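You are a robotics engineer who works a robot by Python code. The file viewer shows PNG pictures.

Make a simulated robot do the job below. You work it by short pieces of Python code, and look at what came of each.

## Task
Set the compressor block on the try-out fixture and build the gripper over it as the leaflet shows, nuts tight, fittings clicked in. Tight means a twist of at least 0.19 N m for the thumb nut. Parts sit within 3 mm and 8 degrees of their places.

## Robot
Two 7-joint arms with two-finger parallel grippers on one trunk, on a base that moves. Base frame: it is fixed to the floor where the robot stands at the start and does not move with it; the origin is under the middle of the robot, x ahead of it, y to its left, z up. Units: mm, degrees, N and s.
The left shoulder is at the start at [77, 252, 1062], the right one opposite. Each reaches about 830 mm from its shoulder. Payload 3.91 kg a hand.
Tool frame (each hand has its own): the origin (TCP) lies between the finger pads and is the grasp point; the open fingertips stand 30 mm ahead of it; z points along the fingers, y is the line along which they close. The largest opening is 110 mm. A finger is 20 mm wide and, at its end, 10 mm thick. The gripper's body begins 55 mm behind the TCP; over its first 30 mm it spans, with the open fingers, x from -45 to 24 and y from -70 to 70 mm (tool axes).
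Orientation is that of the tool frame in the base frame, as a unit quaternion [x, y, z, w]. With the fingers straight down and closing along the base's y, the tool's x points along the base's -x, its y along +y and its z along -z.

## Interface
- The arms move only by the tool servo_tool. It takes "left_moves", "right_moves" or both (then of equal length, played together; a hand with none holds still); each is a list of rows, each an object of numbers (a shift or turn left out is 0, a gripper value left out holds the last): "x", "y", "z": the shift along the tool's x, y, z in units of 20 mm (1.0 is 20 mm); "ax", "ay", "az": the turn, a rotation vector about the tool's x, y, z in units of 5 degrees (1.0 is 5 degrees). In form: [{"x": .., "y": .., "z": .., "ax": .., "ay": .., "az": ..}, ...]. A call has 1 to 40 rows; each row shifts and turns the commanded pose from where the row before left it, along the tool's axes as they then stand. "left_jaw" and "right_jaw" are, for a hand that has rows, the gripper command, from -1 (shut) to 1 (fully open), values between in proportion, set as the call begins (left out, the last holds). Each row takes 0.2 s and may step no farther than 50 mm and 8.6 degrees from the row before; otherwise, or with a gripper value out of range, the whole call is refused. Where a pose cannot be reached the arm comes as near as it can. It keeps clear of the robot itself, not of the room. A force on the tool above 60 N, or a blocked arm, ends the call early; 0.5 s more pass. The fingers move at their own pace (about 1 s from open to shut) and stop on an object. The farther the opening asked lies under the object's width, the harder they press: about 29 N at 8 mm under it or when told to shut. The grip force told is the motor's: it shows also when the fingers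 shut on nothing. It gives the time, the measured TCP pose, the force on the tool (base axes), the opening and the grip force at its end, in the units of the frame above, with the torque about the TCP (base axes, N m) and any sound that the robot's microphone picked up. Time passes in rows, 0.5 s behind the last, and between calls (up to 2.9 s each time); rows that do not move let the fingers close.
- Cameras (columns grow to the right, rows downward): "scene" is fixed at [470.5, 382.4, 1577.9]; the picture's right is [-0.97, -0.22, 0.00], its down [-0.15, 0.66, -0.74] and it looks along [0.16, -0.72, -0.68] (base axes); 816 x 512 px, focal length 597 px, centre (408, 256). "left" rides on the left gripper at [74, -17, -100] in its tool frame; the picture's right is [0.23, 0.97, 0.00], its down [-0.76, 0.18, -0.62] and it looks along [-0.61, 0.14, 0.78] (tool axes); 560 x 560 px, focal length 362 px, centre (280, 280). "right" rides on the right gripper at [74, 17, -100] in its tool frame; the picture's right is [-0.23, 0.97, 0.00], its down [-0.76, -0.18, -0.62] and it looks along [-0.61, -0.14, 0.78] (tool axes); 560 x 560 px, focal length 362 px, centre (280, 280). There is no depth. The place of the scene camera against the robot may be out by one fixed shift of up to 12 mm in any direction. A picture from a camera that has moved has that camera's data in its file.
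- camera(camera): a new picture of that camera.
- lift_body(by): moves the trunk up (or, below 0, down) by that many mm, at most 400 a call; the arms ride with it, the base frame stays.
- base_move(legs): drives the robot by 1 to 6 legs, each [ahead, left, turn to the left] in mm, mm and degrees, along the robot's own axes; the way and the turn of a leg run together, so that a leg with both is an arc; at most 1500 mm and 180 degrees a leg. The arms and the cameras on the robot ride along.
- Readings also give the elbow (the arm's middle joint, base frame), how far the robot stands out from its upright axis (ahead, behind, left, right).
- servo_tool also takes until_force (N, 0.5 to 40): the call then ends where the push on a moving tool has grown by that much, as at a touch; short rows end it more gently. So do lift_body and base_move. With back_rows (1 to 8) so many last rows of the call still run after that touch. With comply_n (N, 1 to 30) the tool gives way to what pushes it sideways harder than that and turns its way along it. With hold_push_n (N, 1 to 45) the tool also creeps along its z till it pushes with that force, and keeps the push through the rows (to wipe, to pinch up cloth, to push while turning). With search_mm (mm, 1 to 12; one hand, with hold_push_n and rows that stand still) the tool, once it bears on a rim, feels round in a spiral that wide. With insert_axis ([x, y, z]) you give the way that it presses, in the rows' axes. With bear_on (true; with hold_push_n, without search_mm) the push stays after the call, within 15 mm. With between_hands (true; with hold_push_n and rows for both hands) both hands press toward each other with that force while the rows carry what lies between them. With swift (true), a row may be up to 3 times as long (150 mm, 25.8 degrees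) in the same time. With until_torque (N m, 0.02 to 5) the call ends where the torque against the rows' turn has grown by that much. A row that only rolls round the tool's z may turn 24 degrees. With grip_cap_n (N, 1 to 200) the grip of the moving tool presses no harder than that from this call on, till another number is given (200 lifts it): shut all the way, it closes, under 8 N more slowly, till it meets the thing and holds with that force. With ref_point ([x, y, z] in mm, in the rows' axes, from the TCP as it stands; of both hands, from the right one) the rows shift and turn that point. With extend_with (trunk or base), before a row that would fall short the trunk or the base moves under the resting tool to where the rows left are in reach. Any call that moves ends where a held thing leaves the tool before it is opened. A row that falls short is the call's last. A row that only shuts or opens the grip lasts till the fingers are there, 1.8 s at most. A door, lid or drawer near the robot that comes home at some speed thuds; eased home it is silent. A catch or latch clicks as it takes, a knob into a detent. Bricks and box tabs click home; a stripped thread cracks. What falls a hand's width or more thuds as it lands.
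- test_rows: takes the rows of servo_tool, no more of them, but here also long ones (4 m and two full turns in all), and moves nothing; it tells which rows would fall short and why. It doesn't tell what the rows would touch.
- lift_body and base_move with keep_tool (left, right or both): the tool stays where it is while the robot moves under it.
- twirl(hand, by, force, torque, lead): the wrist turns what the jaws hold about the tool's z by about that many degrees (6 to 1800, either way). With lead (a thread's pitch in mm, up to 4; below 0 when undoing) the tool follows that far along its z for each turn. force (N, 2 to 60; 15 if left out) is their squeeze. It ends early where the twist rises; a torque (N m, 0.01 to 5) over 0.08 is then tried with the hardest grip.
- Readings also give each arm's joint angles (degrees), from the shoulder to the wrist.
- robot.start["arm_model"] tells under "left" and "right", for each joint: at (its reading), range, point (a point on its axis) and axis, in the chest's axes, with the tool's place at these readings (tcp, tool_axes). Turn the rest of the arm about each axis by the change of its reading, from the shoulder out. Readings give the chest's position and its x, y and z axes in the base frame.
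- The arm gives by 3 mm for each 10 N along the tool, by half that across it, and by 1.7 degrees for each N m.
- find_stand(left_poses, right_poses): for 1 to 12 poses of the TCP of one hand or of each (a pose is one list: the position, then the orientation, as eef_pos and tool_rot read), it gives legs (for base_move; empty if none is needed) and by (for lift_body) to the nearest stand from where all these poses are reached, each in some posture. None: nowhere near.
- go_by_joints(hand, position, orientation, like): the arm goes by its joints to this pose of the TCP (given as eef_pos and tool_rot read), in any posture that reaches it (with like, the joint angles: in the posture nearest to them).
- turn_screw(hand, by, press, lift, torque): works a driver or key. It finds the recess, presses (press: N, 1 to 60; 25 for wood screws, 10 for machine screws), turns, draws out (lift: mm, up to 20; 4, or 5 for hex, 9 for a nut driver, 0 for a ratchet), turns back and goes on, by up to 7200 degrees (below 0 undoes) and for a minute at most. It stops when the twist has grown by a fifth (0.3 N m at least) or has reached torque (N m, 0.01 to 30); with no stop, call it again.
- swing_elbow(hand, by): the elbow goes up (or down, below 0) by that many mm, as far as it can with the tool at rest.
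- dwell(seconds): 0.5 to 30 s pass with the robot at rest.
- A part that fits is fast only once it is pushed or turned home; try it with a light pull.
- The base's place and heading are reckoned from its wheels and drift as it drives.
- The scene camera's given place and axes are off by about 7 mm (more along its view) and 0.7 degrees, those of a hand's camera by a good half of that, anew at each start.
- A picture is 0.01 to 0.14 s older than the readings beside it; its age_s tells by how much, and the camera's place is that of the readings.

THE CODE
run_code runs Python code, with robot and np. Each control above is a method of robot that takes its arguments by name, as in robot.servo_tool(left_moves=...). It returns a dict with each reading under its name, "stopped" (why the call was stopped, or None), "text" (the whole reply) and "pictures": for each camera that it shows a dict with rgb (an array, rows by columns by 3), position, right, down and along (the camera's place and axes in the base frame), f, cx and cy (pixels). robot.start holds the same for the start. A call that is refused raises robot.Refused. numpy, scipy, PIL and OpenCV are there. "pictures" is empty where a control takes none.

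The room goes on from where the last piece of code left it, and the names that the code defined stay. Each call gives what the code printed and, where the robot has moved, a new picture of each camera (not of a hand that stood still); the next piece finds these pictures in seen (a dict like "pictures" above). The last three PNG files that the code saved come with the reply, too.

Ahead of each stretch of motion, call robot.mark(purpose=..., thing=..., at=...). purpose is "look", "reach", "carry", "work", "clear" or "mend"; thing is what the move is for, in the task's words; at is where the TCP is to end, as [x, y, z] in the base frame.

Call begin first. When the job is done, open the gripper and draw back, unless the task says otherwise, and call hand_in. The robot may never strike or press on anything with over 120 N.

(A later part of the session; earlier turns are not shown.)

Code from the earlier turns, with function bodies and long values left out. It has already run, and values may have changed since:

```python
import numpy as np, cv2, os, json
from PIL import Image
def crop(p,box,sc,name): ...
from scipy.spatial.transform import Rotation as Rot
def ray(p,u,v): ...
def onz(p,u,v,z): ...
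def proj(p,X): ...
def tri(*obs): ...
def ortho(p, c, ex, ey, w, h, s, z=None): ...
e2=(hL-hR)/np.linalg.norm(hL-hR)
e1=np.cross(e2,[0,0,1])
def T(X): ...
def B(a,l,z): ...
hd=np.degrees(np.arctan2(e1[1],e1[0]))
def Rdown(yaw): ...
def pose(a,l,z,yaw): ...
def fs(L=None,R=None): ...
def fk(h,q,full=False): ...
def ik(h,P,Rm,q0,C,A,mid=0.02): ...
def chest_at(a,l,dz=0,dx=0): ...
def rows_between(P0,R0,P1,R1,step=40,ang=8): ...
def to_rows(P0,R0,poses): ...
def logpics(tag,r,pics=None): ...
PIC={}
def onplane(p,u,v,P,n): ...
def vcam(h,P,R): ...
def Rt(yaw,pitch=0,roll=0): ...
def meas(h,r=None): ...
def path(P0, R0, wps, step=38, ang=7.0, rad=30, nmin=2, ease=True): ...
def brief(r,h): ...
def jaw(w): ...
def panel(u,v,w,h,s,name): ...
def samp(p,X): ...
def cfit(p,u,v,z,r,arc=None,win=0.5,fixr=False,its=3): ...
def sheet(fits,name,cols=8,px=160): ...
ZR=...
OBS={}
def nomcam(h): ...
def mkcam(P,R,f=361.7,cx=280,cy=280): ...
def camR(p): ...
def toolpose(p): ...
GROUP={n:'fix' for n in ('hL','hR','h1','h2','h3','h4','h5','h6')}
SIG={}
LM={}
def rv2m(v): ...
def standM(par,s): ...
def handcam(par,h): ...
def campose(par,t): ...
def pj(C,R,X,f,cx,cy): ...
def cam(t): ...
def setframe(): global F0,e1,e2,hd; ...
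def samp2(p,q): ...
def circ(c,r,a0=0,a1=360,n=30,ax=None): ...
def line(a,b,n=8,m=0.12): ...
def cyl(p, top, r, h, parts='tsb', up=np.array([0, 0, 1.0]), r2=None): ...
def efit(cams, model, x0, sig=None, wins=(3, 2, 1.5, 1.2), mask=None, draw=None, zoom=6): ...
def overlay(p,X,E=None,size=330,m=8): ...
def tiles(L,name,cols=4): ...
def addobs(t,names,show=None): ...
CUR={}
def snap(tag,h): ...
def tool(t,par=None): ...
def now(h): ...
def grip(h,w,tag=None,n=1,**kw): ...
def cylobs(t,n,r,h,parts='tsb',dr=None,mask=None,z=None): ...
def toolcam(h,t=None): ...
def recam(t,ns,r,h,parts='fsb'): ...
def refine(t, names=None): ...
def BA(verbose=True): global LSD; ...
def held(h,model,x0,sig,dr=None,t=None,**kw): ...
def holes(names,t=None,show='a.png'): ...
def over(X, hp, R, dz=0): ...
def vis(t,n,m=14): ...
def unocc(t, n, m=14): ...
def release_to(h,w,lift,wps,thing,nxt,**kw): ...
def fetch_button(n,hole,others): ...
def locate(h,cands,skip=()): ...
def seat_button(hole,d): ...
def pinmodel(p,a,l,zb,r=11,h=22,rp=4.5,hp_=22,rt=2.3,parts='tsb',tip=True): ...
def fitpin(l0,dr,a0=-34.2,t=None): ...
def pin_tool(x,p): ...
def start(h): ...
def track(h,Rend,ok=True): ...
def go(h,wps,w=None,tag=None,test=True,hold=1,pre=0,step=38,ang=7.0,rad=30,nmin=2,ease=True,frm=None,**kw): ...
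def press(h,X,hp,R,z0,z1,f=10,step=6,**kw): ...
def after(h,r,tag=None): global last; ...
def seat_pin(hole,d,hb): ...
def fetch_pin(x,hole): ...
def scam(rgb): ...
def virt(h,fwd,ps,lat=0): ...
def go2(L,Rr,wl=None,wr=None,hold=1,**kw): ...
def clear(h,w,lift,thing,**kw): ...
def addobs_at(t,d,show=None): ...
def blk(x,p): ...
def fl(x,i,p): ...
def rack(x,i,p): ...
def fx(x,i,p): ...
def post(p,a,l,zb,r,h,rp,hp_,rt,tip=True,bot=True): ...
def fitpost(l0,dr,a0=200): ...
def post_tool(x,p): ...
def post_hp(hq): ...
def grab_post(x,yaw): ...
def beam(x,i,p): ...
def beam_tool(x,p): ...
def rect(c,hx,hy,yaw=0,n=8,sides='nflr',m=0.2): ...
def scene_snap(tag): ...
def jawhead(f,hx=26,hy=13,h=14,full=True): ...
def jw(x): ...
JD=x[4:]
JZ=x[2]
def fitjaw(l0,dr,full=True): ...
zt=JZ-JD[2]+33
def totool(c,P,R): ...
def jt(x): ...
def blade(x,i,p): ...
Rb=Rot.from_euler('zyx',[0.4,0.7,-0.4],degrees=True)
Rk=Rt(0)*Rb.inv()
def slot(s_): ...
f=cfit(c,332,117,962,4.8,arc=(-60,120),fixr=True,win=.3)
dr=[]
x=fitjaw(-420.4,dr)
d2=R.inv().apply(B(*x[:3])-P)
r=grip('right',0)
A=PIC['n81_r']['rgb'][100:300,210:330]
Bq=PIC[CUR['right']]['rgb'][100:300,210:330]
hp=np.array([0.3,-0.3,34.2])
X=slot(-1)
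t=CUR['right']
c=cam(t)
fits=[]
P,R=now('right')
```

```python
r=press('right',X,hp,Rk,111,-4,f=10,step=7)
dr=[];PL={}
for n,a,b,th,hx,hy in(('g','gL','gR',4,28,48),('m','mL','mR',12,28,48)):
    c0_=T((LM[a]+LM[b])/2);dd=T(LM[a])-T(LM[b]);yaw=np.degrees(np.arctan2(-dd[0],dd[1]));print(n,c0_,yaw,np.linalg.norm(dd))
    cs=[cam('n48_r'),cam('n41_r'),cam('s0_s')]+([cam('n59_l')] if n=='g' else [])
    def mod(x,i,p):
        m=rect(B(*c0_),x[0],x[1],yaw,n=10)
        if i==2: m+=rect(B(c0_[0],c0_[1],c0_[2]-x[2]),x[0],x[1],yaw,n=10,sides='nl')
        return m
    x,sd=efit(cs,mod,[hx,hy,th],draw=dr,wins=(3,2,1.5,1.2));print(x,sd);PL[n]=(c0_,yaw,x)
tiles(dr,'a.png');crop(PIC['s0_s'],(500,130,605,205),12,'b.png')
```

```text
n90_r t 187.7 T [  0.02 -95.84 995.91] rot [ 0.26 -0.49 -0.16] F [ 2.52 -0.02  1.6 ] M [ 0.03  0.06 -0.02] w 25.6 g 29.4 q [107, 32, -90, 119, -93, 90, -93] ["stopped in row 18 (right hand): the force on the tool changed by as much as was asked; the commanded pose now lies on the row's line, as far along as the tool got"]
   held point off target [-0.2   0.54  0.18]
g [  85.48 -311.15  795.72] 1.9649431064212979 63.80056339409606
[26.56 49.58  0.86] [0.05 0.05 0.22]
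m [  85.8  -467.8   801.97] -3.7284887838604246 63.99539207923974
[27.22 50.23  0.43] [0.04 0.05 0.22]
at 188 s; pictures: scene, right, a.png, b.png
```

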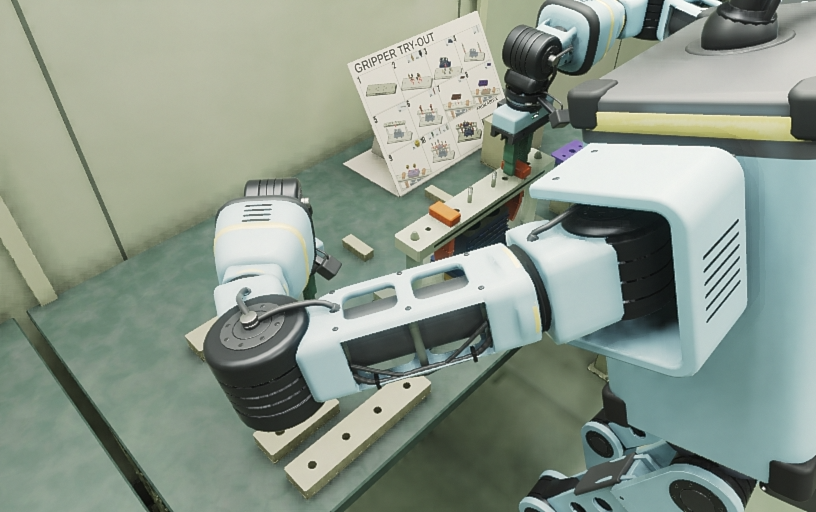

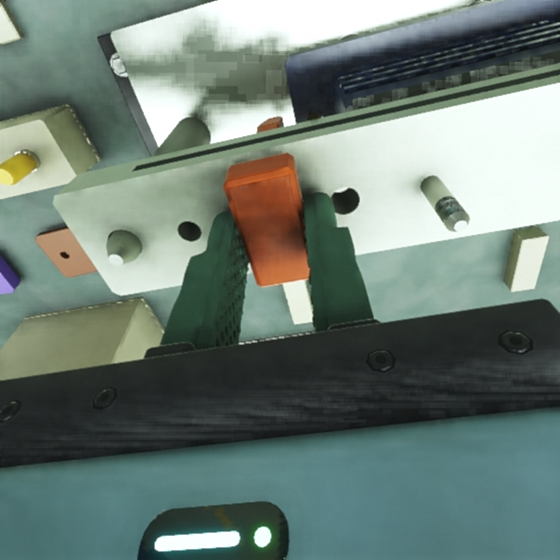

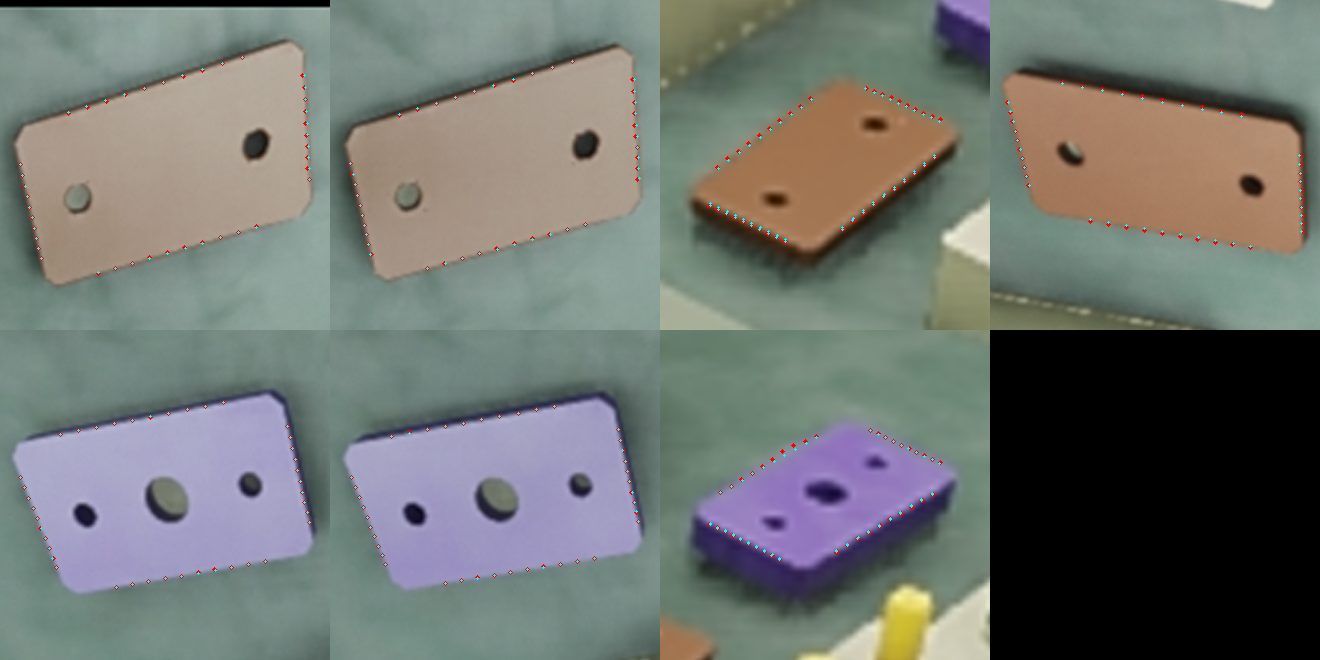

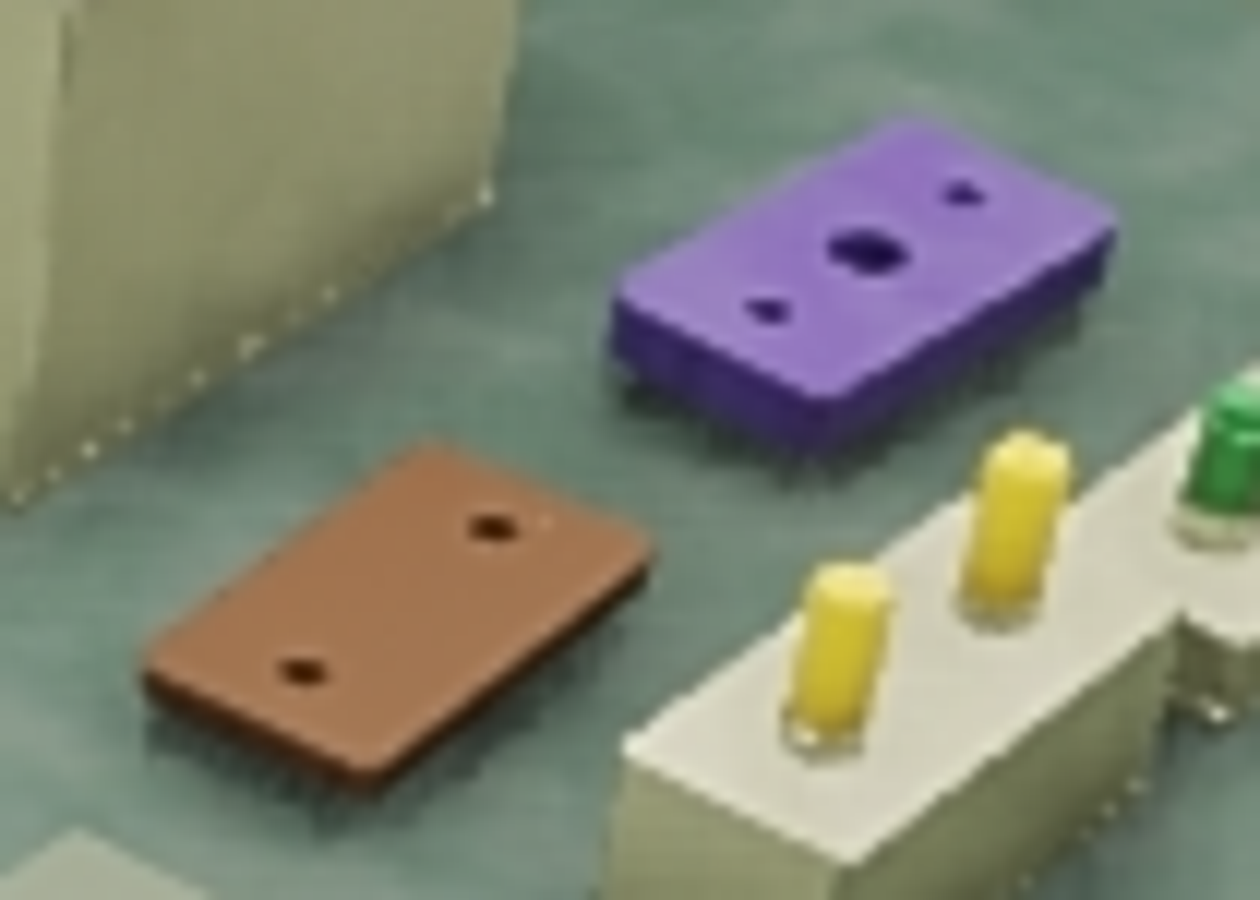

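```python
dr=[];zt_h=JZ-JD[2]
print(efit([cam('n43_r'),cam('n48_r'),cam('s0_s')],lambda x,i,p:rect(B(x[0],x[1],zt_h),x[2],x[3],x[4],n=10,sides='nlr'),[200,-380,35,80,0],draw=dr,wins=(6,4,3,2,1.5)))
for n,th in(('g',6),('m',12)):
    c0_,yaw,x=PL[n];print(efit([cam('s0_s')],lambda y,i,p:rect(B(c0_[0],c0_[1],c0_[2]-y[0]),x[0],x[1],yaw,n=14,sides='nl'),[th],draw=dr,wins=(.8,.8,.8)))
tiles(dr,'a.png',5)
```

```text
(array([ 709.48, -376.02,  543.03,   74.86,   -0.07]), array([796.61,   1.2 , 796.61,   0.88,   0.18]))
(array([0.87]), array([0.19]))
(array([13.93]), array([0.23]))
at 188 s; pictures: a.png
```

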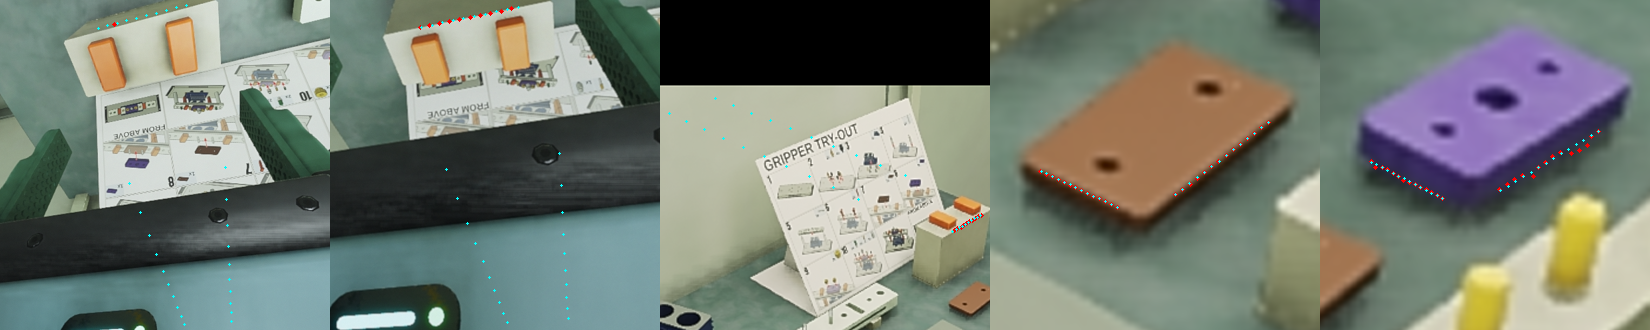

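```python
clear('right',48,52,'jaw')
c0_,yg,_=PL['g']
robot.mark(purpose="reach",thing="gasket",at=list(B(c0_[0],c0_[1],818)))
go('right',[(B(70,-290,1035),Rt(-62)),(B(c0_[0],c0_[1],930),Rt(yg-90)),(B(c0_[0],c0_[1],862),Rt(yg-90))],w=76,hold=2,rad=50)
t=CUR['right'];c=cam(t);print({n:proj(c,LM[n]).round(0).tolist() for n in('gL','gR','mL')})
```

```text
n91_r t 188.3 T [ -0.47 -95.72 996.07] rot [ 0.23 -0.45 -0.31] F [ 0.48 -0.22  0.45] M [ 0.02  0.01 -0.01] w 47.5 g 0.0 q [107, 32, -90, 119, -93, 90, -93] []
n92_r t 189.2 T [  -0.92  -96.61 1047.67] rot [ 0.31 -0.5  -0.19] F [-0.58  0.7  -0.4 ] M [ 0.02 -0.03 -0.04] w 47.5 g 0.0 q [112, 32, -86, 119, -86, 94, -93] []
   rows 2 err(bench) [-0.45 -0.88 -0.4 ] [-0.08  0.2   0.22]
n93_r t 193.1 T [  85.36 -310.4   861.92] rot [ 0.1  -0.07 87.85] F [-0.16  0.18  0.08] M [ 0.05 -0.    0.05] w 76.5 g 0.1 q [93, 55, -94, 99, -102, 75, -45] []
   rows 19 err(bench) [-0.11  0.75 -0.08] [ 0.02 -0.1  -0.18]
{'gL': [261.0, 121.0], 'gR': [290.0, 240.0], 'mL': [315.0, 356.0]}
at 193 s; pictures: scene, right
```

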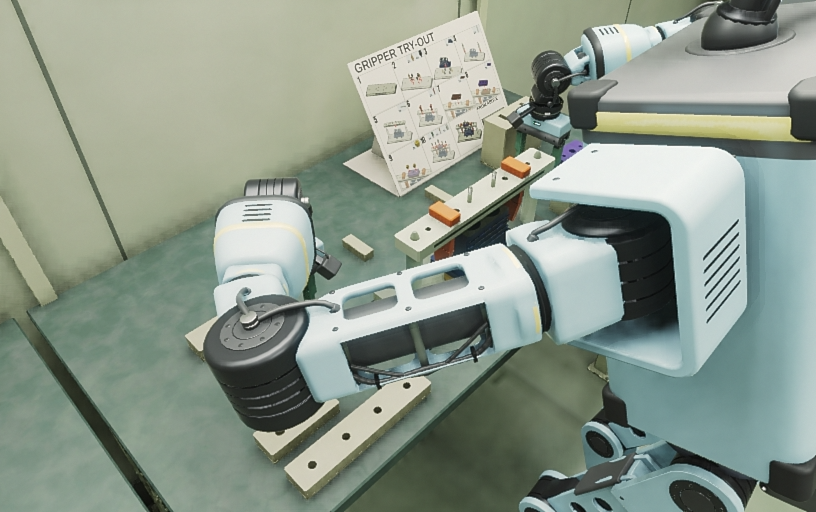

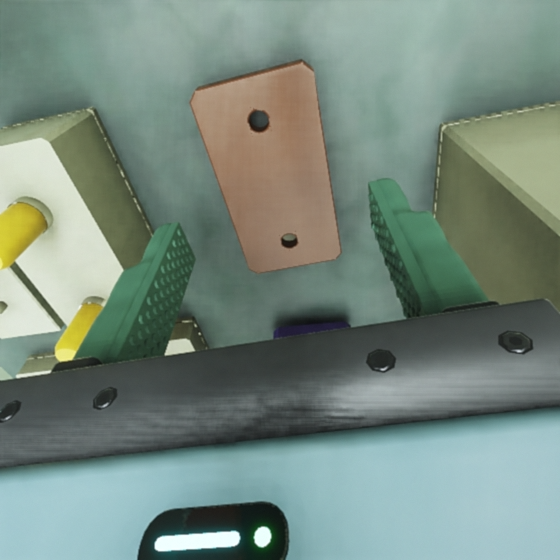

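```python
ZR['gL']=(796,4.6);ZR['gR']=(796,4.6)
t=CUR['right'];fits=[];addobs(t,['gL','gR'],fits);sheet(fits,'a.png',cols=2)
for k in [('n59_l','gR'),('n41_r','gR'),('n48_r','gR')]: SIG[k]=0.5
BA();setframe();print([f['r'] for _,_,f in fits]);print(T(now('right')[0]),T(LM['gL']),T(LM['gR']))
c=cam(t);dr=[];gc=(LM['gL']+LM['gR'])/2;dd=T(LM['gL'])-T(LM['gR']);yg=np.degrees(np.arctan2(-dd[0],dd[1]))
x,sd=efit([c],lambda x,i,p:rect(gc,x[0],x[1],yg,n=12),[27,50],draw=dr);print(x,sd);GD=x
crop(c,(180,50,330,130),8,'b.png')
print(proj(c,np.array([gc+Rot.from_euler('z',hd+yg,degrees=True).apply([0,x[1],-k]) for k in(0,4,5,6,8)])))
```

```text
cost 39.2 n 249
scene [15.16 -5.99 -3.5  -0.48 -0.13 -1.44] sd [1.18 0.87 1.74 0.07 0.06 0.05]
camleft [ 3.63 -3.97 -8.    0.09  0.17 -0.09] sd [0.35 0.23 0.66 0.06 0.09 0.05]
camright [-0.95  2.85 -2.8   0.49  0.05 -0.1 ] sd [0.3  0.22 0.7  0.05 0.07 0.06]
tip3 [ 0.36 -0.67  1.  ] sd [0.08 0.69 0.14]
st0 [-7.42 -6.92 -0.87] sd [0.63 0.62 0.09]
st2 [-0.14 -0.28  0.52] sd [0.68 0.79 0.15]
st3 [0.62 2.   0.37] sd [0.3  0.31 0.05]
{'a1_l': 0.03, 'bm_s': 0.1, 'n12_l': 0.04, 'n18_l': 0.04, 'n2_l': 0.03, 'n30_l': 0.02, 'n40_l': 0.05, 'n41_r': 0.1, 'n42_l': 0.02, 'n43_r': 0.03, 'n48_r': 0.1, 'n49_l': 0.03, 'n59_l': 0.2, 'n65_l': 0.03, 'n69_l': 0.01, 'n6_l': 0.06, 'n76_l': 0.03, 'n77_l': 0.01, 'n82_r': 0.07, 'n89_r': 0.05, 'n93_r': 0.06, 's0_r': 0.04, 's0_s': 0.07, 's1_r': 0.04, 's2_l': 0.08, 's2_r': 0.08, 'left': 0.34, 'right': 0.37}
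bad []
[np.float64(4.832229611287045), np.float64(4.851122554979824)]
[  86.01 -310.51  861.74] [  84.21 -279.17  795.85] [  86.7  -343.04  795.85]
[26.45 49.52] [0.03 0.03]
[[247.63  77.38]
 [248.36  75.58]
 [248.54  75.14]
 [248.71  74.7 ]
 [249.06  73.85]]
at 193 s; pictures: a.png, b.png
```

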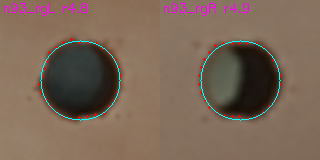

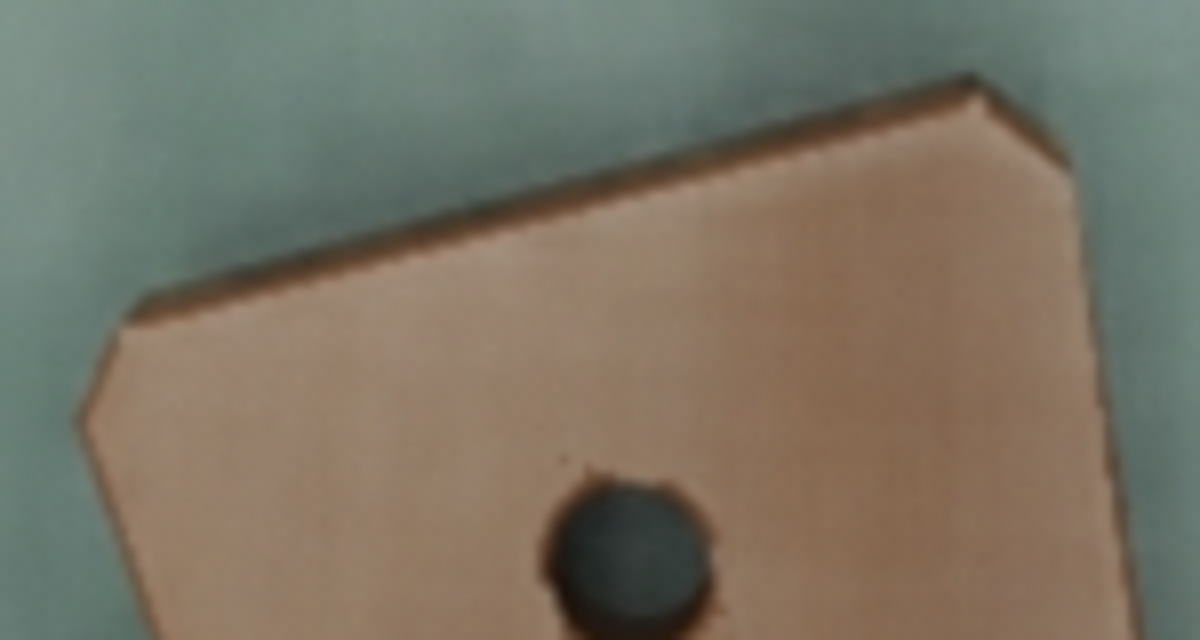

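```python
Rg=Rt(yg-90)
go('right',[(gc+[0,0,42],Rg),(gc+[0,0,22.3],Rg)],step=16,rad=6,hold=2)
def plate_tool(x,p,rh=4.85,hx=49.5,hy=26.5,mid=None):
    Rb=Rot.from_euler('zyx',[x[3],x[4],x[5]],degrees=True);o=np.array(x[:3]);ax=(Rb.apply([1,0,0]),Rb.apply([0,1,0]));f=lambda *v:o+Rb.apply(v)
    m=[circ(f(32,0,0),rh,ax=ax,n=24),circ(f(-32,0,0),rh,ax=ax,n=24),line(f(hx,-20,0),f(hx,20,0),8),line(f(44,hy,0),f(14,hy,0),6),line(f(44,-hy,0),f(14,-hy,0),6)]
    if mid: m.append(circ(f(0,0,0),mid,ax=ax,n=24))
    return m
P,R=now('right');d=R.inv().apply(gc-P);print(d);dr=[]
hg0=held('right',plate_tool,list(d)+[0,0,0],[3,3,1,1,.1,.1],dr,wins=(5,3,2,1.5));tiles(dr,'a.png')
```

```text
n94_r t 194.2 T [  85.81 -312.31  818.35] rot [ 0.04 -0.09 87.84] F [ 0.11  0.36 -0.27] M [ 0.   -0.02 -0.01] w 76.5 g 0.1 q [90, 53, -97, 95, -104, 69, -46] []
   rows 5 err(bench) [ 0.35 -1.2   0.2 ] [-0.03 -0.08  0.07]
[ 1.25 -0.32 22.5 ]
held [ 0.57 -1.19 23.04 -0.09 -0.02 -0.  ] [0.05 0.04 0.11 0.07 0.08 0.1 ]
at 194 s; pictures: scene, right, a.png
```

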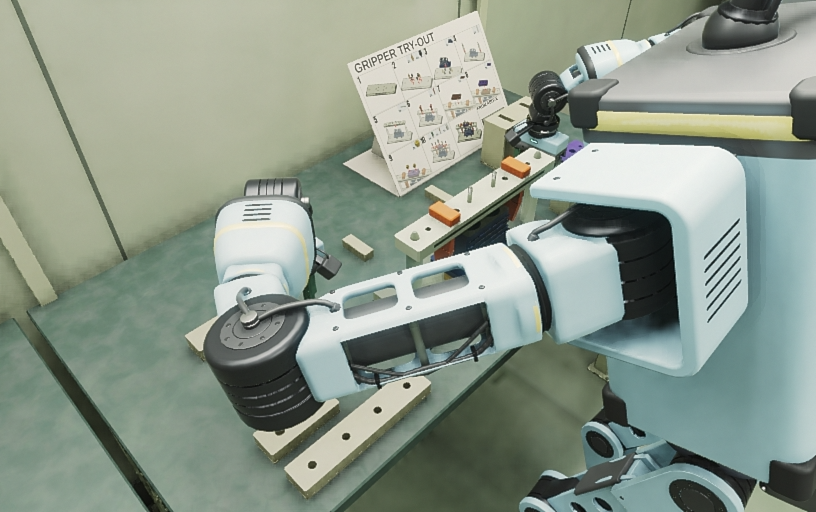

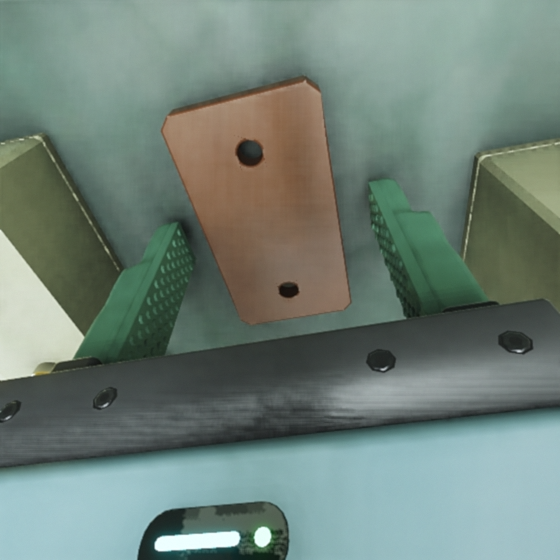

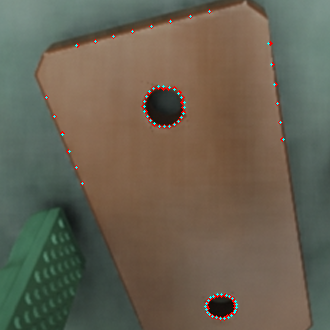

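```python
r=grip('right',0);assert 50<r['right_width']<56
dr=[];hg=held('right',plate_tool,[hg0[0],0,hg0[2],0,0,0],[3,3,1,1,1,1],dr,wins=(4,3,2,1.5))
BC=(LM['cL1']+LM['cR1'])/2;print(T(BC))
robot.mark(purpose="carry",thing="gasket",at=list(BC+[0,0,30]))
def plate_frame(hg,th):
    Rb=Rot.from_euler('zyx',hg[3:6],degrees=True);dd=T(LM['cL2'])-T(LM['cR2']);yb=np.degrees(np.arctan2(-dd[0],dd[1]))
    return hg[:3]+Rb.apply([0,0,th]),Rt(-90+yb)*Rb.inv()
hp,Rk=plate_frame(hg*[1,1,1,1,0,0],6);P,R=start('right')
go('right',[(P+[0,0,120],R),(B(70,-275,1040),Rk),(over(BC,hp,Rk,50)-e2*40,Rk),(over(BC,hp,Rk,39),Rk)],rad=45,hold=3)
hg=held('right',plate_tool,hg,[3,3,1,1,1,1],dr,wins=(4,3,2,1.5));tiles(dr,'a.png')
t=CUR['right'];c=cam(t);print({n:proj(c,LM[n]).round(0).tolist() for n in('cL1','cR1')},proj(c,BC+e2*32+[0,0,30]),proj(c,BC-e2*32+[0,0,30]))
crop(c,(200,110,340,320),5,'b.png')
```

```text
n95_r t 195.3 T [  85.62 -312.5   818.11] rot [ 0.06 -0.09 87.84] F [0.18 0.16 0.19] M [0.03 0.04 0.04] w 53.0 g 29.1 q [90, 53, -97, 95, -104, 69, -46] []
held [ 0.79 -0.09 22.81 -0.12  0.11  0.09] [0.06 0.04 0.15 0.07 0.15 0.47]
[  0.32  -0.79 961.62]
n96_r t 199.2 T [   0.96   -1.95 1030.39] rot [-0.31  0.03 89.95] F [-0.24  0.22 -0.97] M [-0.   -0.04 -0.02] w 53.0 g 29.1 q [111, 16, -88, 108, -88, 92, 3] []
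   rows 19 err(bench) [ 0.56 -0.38  0.96] [-0.18  0.21 -0.27]
held [ 1.03  0.04 22.08 -0.04  0.78  2.23] [0.09 0.07 0.22 0.1  0.22 0.62]
{'cL1': [235.0, 25.0], 'cR1': [300.0, 283.0]} [253.7  137.03] [288.85 268.49]
at 199 s; pictures: scene, right, a.png, b.png
```

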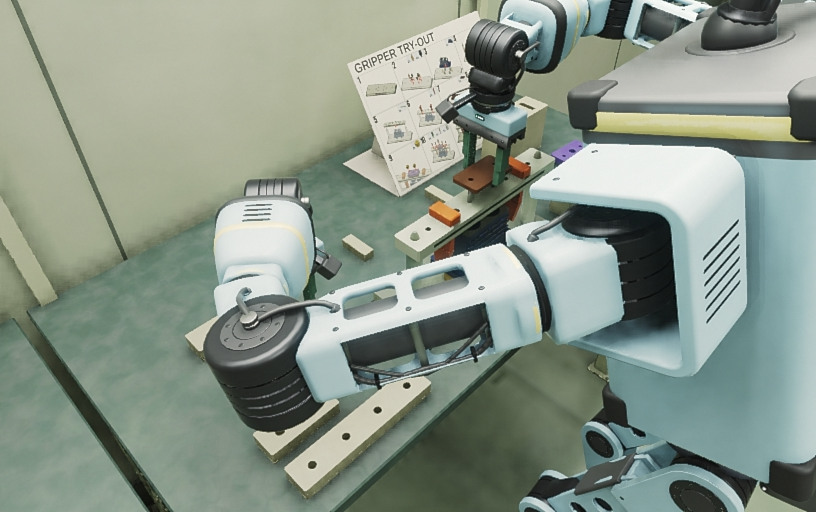

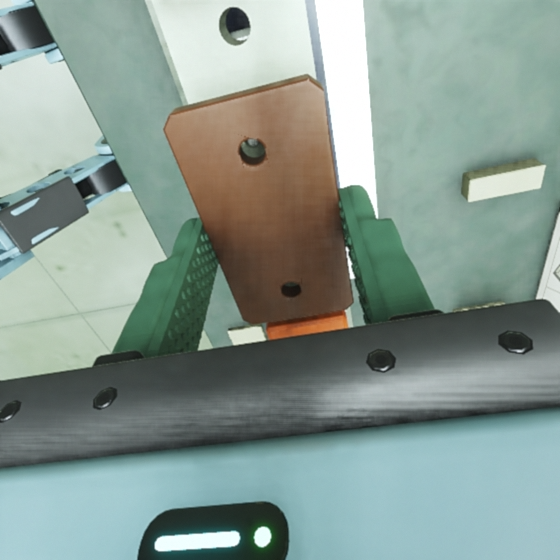

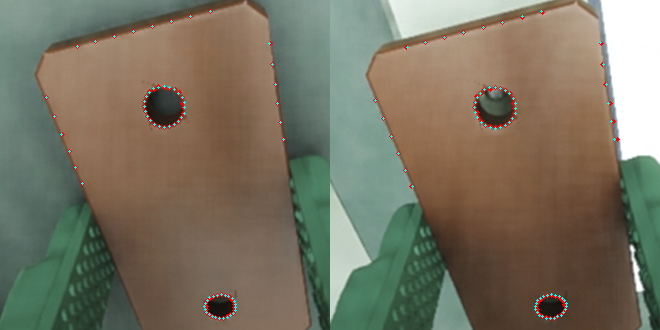

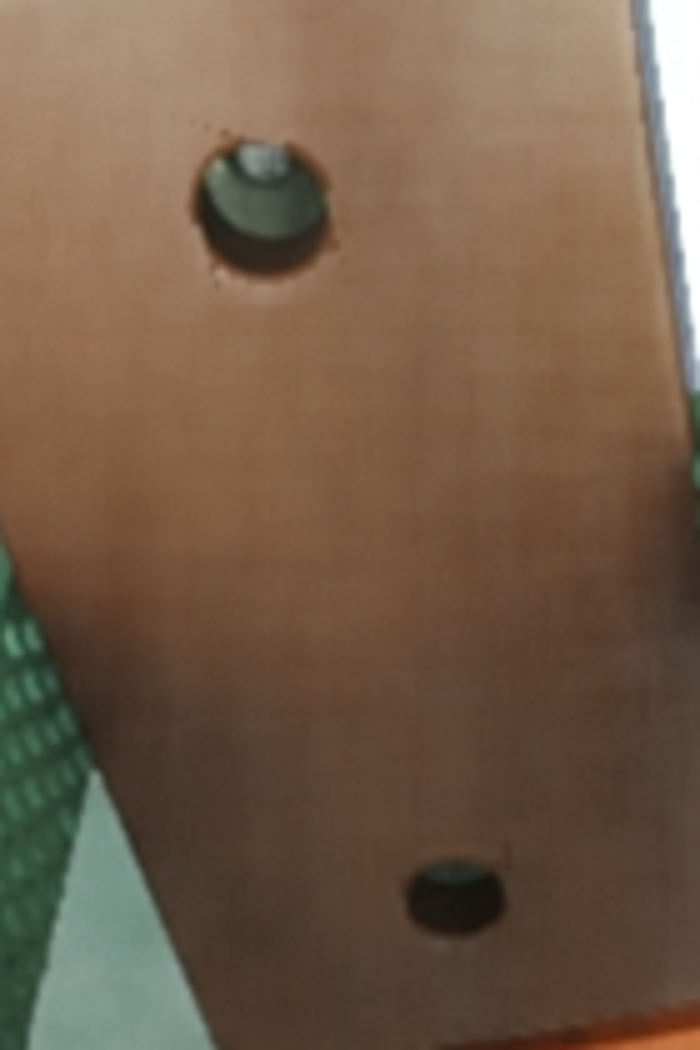

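```python
t=CUR['right'];fits=[];addobs(t,['cL1'],fits);sheet(fits,'a.png',cols=1);refine(t)
hp,Rk=plate_frame(np.array([0.85,-0.05,22.8,-0.08,0,0]),6);P,R=now('right');print('holes',[T(P+R.apply(hp+[s_*32,0,0]))-T(BC+e2*32*s_) for s_ in(1,-1)])
r=press('right',BC,hp,Rk,36,-3,f=6,step=5)
```

```text
refine n96_r [ 0.52  0.11 -0.05  0.   -0.01 -0.01] res 0.035 T [   1.33   -1.57 1030.34]
holes [array([ 1.03,  0.17, 40.04]), array([ 1.08,  0.17, 39.8 ])]
n97_r t 201.7 T [ -0.47  -2.21 992.09] rot [-0.19 -0.13 90.11] F [1.89 0.4  1.1 ] M [-0.11  0.05 -0.03] w 53.0 g 28.6 q [107, 16, -91, 108, -92, 89, 3] ["stopped in row 9 (right hand): the force on the tool changed by as much as was asked; the commanded pose now lies on the row's line, as far along as the tool got"]
   held point off target [-0.73 -0.55  1.68]
at 202 s; pictures: scene, right, a.png
```

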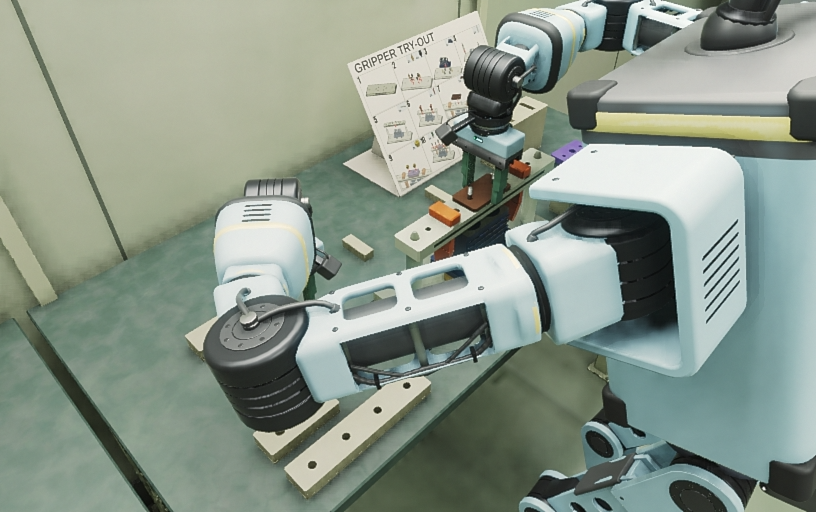

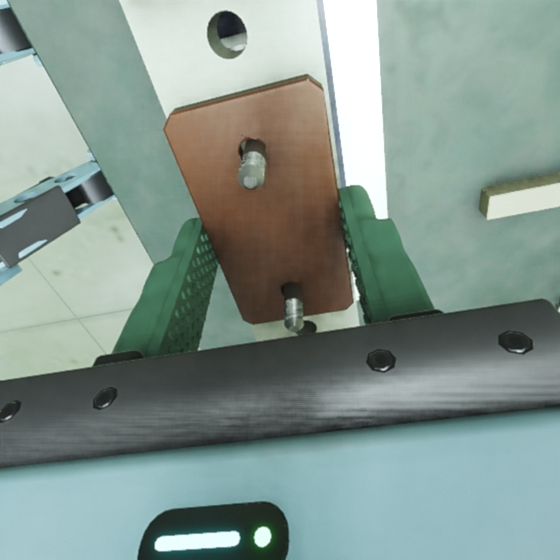

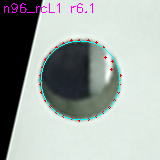

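```python
clear('right',76,48,'gasket');gview=CUR['right']
mc=LM['mC'].copy();dd=T(LM['mL'])-T(LM['mR']);ym=np.degrees(np.arctan2(-dd[0],dd[1]));Rm=Rt(ym-90)
robot.mark(purpose="reach",thing="purple plate",at=list(mc+[0,0,18]))
go('right',[(mc+[0,0,238]+e2*60-e1*12,Rm),(mc+[0,0,130],Rm),(mc+[0,0,64],Rm)],hold=2,rad=70)
t=CUR['right'];ZR.update(mL=(802,4.3),mR=(802,4.3),mC=(802,8));fits=[];addobs(t,['mL','mC','mR'],fits);sheet(fits,'a.png',cols=3);refine(t);print([f['r'] for _,_,f in fits])
crop(PIC[gview],(160,0,400,300),3,'b.png')
```

```text
n98_r t 202.3 T [ -0.59  -2.24 992.01] rot [-0.17 -0.14 90.11] F [ 0.12 -0.    0.47] M [-0.02 -0.    0.03] w 75.9 g 0.0 q [107, 16, -91, 108, -92, 89, 3] []
n99_r t 203.2 T [  -0.14   -2.44 1041.9 ] rot [-0.28  0.01 90.09] F [ 0.27 -0.42  0.8 ] M [-0.04  0.02 -0.01] w 75.9 g 0.1 q [112, 16, -87, 108, -87, 93, 3] []
   rows 2 err(bench) [ 0.46 -0.2   1.9 ] [-0.17  0.19 -0.09]
n100_r t 207.3 T [  83.81 -465.92  863.95] rot [ 0.   -0.01 93.55] F [ 0.52  0.26 -0.06] M [-0.   -0.01 -0.05] w 75.9 g 0.0 q [93, 68, -94, 88, -96, 71, -65] []
   rows 20 err(bench) [-1.79  1.72 -2.12] [-0.   -0.01 -0.19]
refine n100_r [ 0.63  0.16 -0.18  0.   -0.01  0.01] res 0.095 T [  84.25 -465.45  863.77]
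[np.float64(4.419391302135908), np.float64(8.051905780859423), np.float64(4.265677992509112)]
at 207 s; pictures: scene, right, a.png, b.png
```

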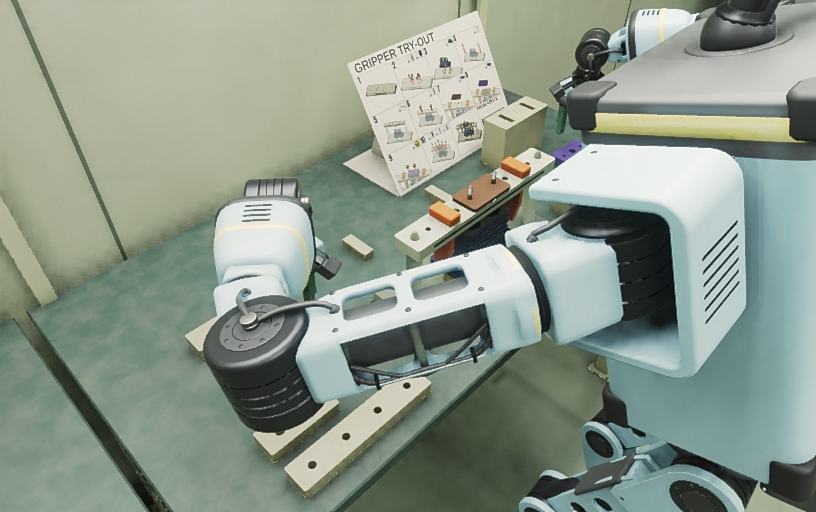

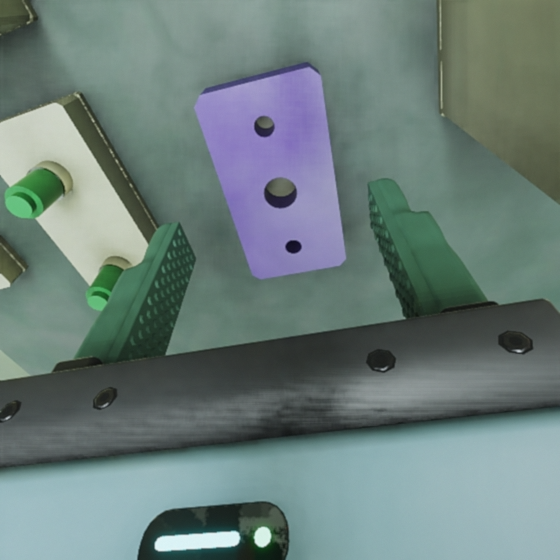

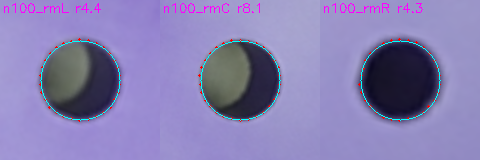

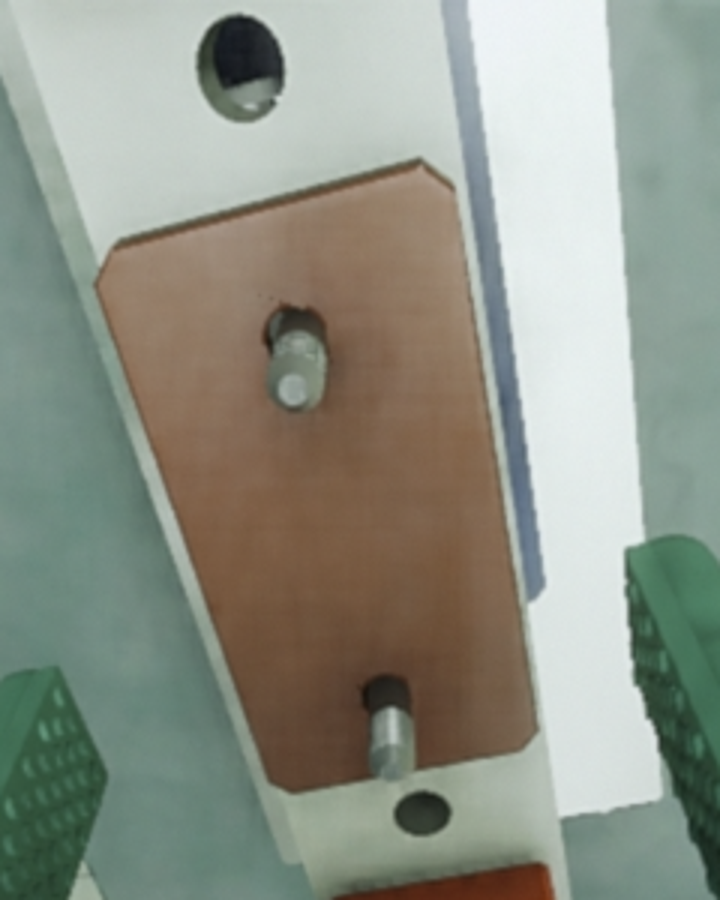

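```python
go('right',[(mc+[0,0,40],Rm),(mc+[0,0,19],Rm)],step=16,rad=6,hold=2)
pm=lambda x,p:plate_tool(x,p,4.4,50.1,27.2,8.05)
P,R=now('right');d=R.inv().apply(mc-P);print(d);dr=[]
hm0=held('right',pm,list(d)+[0,0,0],[3,3,1,1,.1,.1],dr,wins=(5,3,2,1.5));assert abs(hm0[0])<3 and abs(hm0[1])<3 and 15<hm0[2]<22
r=grip('right',0);assert 50<r['right_width']<57
hm=held('right',pm,[hm0[0],0,hm0[2],0,0,0],[3,3,1,1,.1,.1],dr,wins=(4,3,2,1.5))
# stud tips as landmarks
for n,s_ in(('sL',1),('sR',-1)): LM[n]=BC+e2*32*s_+[0,0,30];ZR[n]=(992,2.1);GROUP[n]='stud'
fits=[]
addobs_at('n99_r',dict(sL=(257.5,130)),fits);addobs_at('n90_r',dict(sR=(462,226)),fits);addobs_at('n89_r',dict(sR=(385,124),sL=(501.5,97.5)),fits);addobs_at('n82_r',dict(sL=(177,168.5),sR=(86.5,189.5)),fits)
addobs('n99_r',['cL1','cR1'],fits);addobs('n90_r',['cR2'],fits);sheet(fits,'b.png',cols=5);print([(T(f['c']).round(1).tolist(),round(f['r'],1)) for _,_,f in fits])
robot.mark(purpose="carry",thing="purple plate",at=list(BC+[0,0,37]))
hp,Rk=plate_frame(hm*[1,1,1,1,0,0],12);P,R=start('right')
go('right',[(P+[0,0,130],R),(B(65,-380,1042),Rk),(over(BC,hp,Rk,50)-e2*40,Rk),(over(BC,hp,Rk,38),Rk)],rad=45,hold=3)
hm2=held('right',pm,hm,[3,3,1,1,.5,.1],dr,wins=(4,3,2,1.5));tiles(dr,'a.png')
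```

```text
n101_r t 208.4 T [  84.89 -468.98  822.24] rot [-0.05  0.11 93.57] F [ 0.36  0.31 -0.32] M [ 0.01 -0.01  0.01] w 75.9 g 0.1 q [89, 65, -94, 84, -97, 66, -66] []
   rows 5 err(bench) [-0.71 -1.33  1.17] [ 0.04  0.1  -0.16]
[ 1.33  0.64 20.17]
held [ 0.14  0.69 19.95  0.12 -0.28 -0.  ] [0.05 0.03 0.1  0.05 0.12 0.1 ]
n102_r t 209.5 T [  84.93 -468.88  822.39] rot [-0.04  0.12 93.57] F [-0.04  0.19  0.15] M [ 0.01  0.02 -0.03] w 53.8 g 28.3 q [89, 65, -94, 84, -96, 66, -66] []
held [-0.08 -0.08 20.13  0.14 -0.19 -0.01] [0.05 0.03 0.1  0.05 0.12 0.1 ]
[([0.0, 29.8, 991.6], np.float64(2.0)), ([0.7, -31.5, 991.6], np.float64(2.1)), ([1.0, -32.5, 991.6], np.float64(2.2)), ([1.0, 32.1, 991.6], np.float64(2.2)), ([1.0, 30.6, 991.6], np.float64(2.1)), ([0.8, -33.8, 991.6], np.float64(2.0)), ([0.4, 64.5, 961.6], np.float64(6.1)), ([0.1, -67.5, 961.6], np.float64(6.0)), ([-1.0, -134.6, 961.6], np.float64(5.0))]
n103_r t 214.0 T [  -0.53   -1.69 1031.45] rot [ 0.04  0.06 90.01] F [ 0.71 -0.04 -2.24] M [ 0.02  0.   -0.03] w 53.8 g 29.2 q [110, 15, -87, 108, -88, 93, 3] []
   rows 22 err(bench) [-0.93 -0.98 -0.3 ] [0.06 0.02 0.04]
held [-0.15 -0.12 20.3   0.1  -0.37 -0.03] [0.05 0.03 0.1  0.05 0.11 0.1 ]
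at 214 s; pictures: scene, right, b.png, a.png
```

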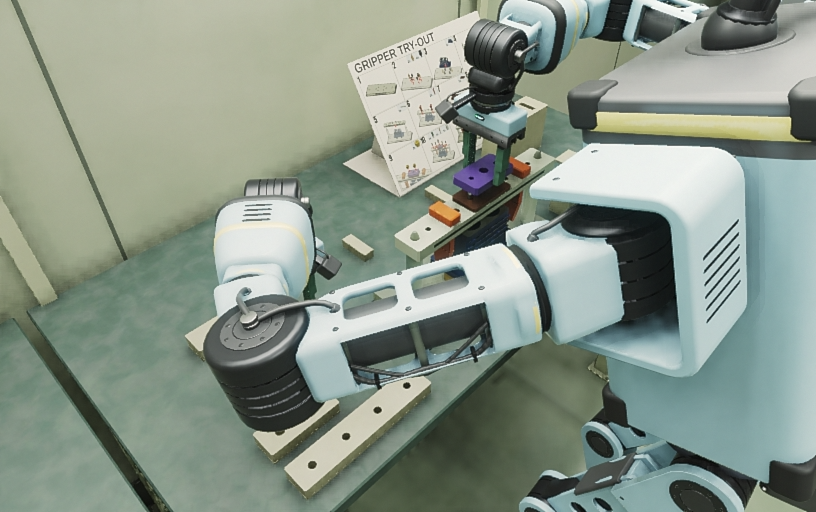

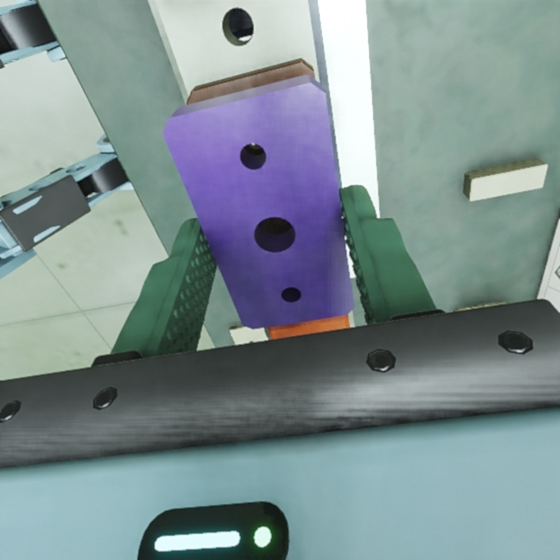

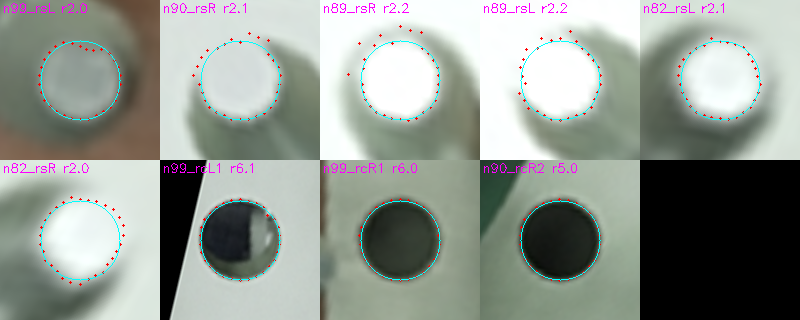

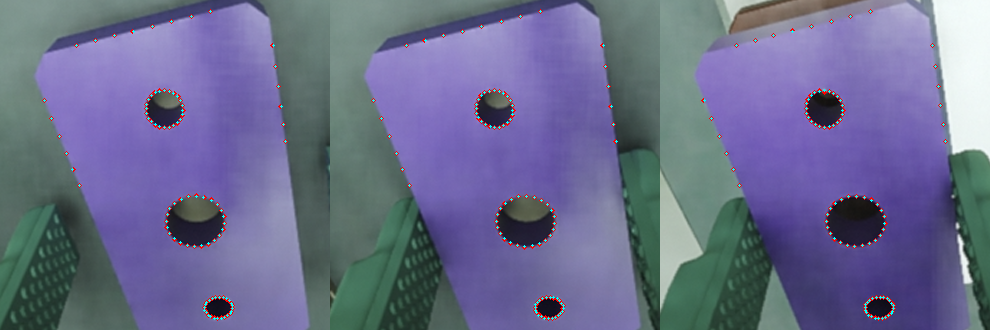

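```python
t=CUR['right'];fits=[];addobs(t,['cL1'],fits);sheet(fits,'a.png',cols=1)
for k in [k for k in OBS if k[0] in('n65_l','n96_r','n30_l')]: OBS.pop(k)
BA();setframe();BC=(LM['cL1']+LM['cR1'])/2;print(T(BC),T(LM['sL']),T(LM['sR']))
hp,Rk=plate_frame(np.array([-0.1,-0.1,20.2,0.12,-0.2,0]),12);P,R=now('right');print('holes',[T(P+R.apply(hp+[s_*32,0,0]))-T(BC+e2*32*s_) for s_ in(1,-1)])
r=press('right',BC+[0,0,6],hp,Rk,28,-4,f=8,step=5)
```

```text
cost 45.1 n 267
scene [14.63 -5.81 -3.23 -0.48 -0.15 -1.44] sd [1.13 0.83 1.64 0.07 0.06 0.05]
camleft [ 3.81 -4.02 -8.12  0.09  0.18 -0.09] sd [0.33 0.23 0.64 0.07 0.09 0.05]
camright [-0.74  2.93 -2.84  0.5   0.04 -0.08] sd [0.26 0.2  0.67 0.05 0.07 0.05]
tip3 [ 0.38 -0.44  1.11] sd [0.08 0.67 0.13]
st0 [-7.52 -6.8  -0.86] sd [0.62 0.62 0.09]
st2 [-0.16 -0.23  0.51] sd [0.68 0.79 0.15]
st3 [0.58 2.09 0.38] sd [0.32 0.32 0.05]
{'a1_l': 0.03, 'bm_s': 0.1, 'n100_r': 0.02, 'n103_r': 0.03, 'n12_l': 0.03, 'n18_l': 0.04, 'n2_l': 0.03, 'n40_l': 0.05, 'n41_r': 0.11, 'n42_l': 0.02, 'n43_r': 0.03, 'n48_r': 0.11, 'n49_l': 0.03, 'n59_l': 0.2, 'n69_l': 0.01, 'n6_l': 0.06, 'n76_l': 0.04, 'n77_l': 0.01, 'n82_r': 0.1, 'n89_r': 0.07, 'n90_r': 0.04, 'n93_r': 0.06, 'n99_r': 0.07, 's0_r': 0.04, 's0_s': 0.07, 's1_r': 0.04, 's2_l': 0.08, 's2_r': 0.08, 'left': 0.34, 'right': 0.36}
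bad []
[  0.17  -0.77 961.79] [  0.23  31.16 993.69] [  0.15 -32.73 993.68]
holes [array([-0.02, -0.35, 37.4 ]), array([-0.01, -0.35, 37.37])]
n104_r t 216.2 T [   0.26   -0.43 1004.27] rot [ 0.09  0.07 89.93] F [-2.77 -2.53 -0.2 ] M [0.03 0.03 0.03] w 53.8 g 29.4 q [108, 15, -90, 108, -91, 90, 2] ["stopped in row 8 (right hand): the force on the tool changed by as much as was asked; the commanded pose now lies on the row's line, as far along as the tool got"]
   held point off target [-0.07  0.2   4.28]
at 216 s; pictures: scene, right, a.png
```

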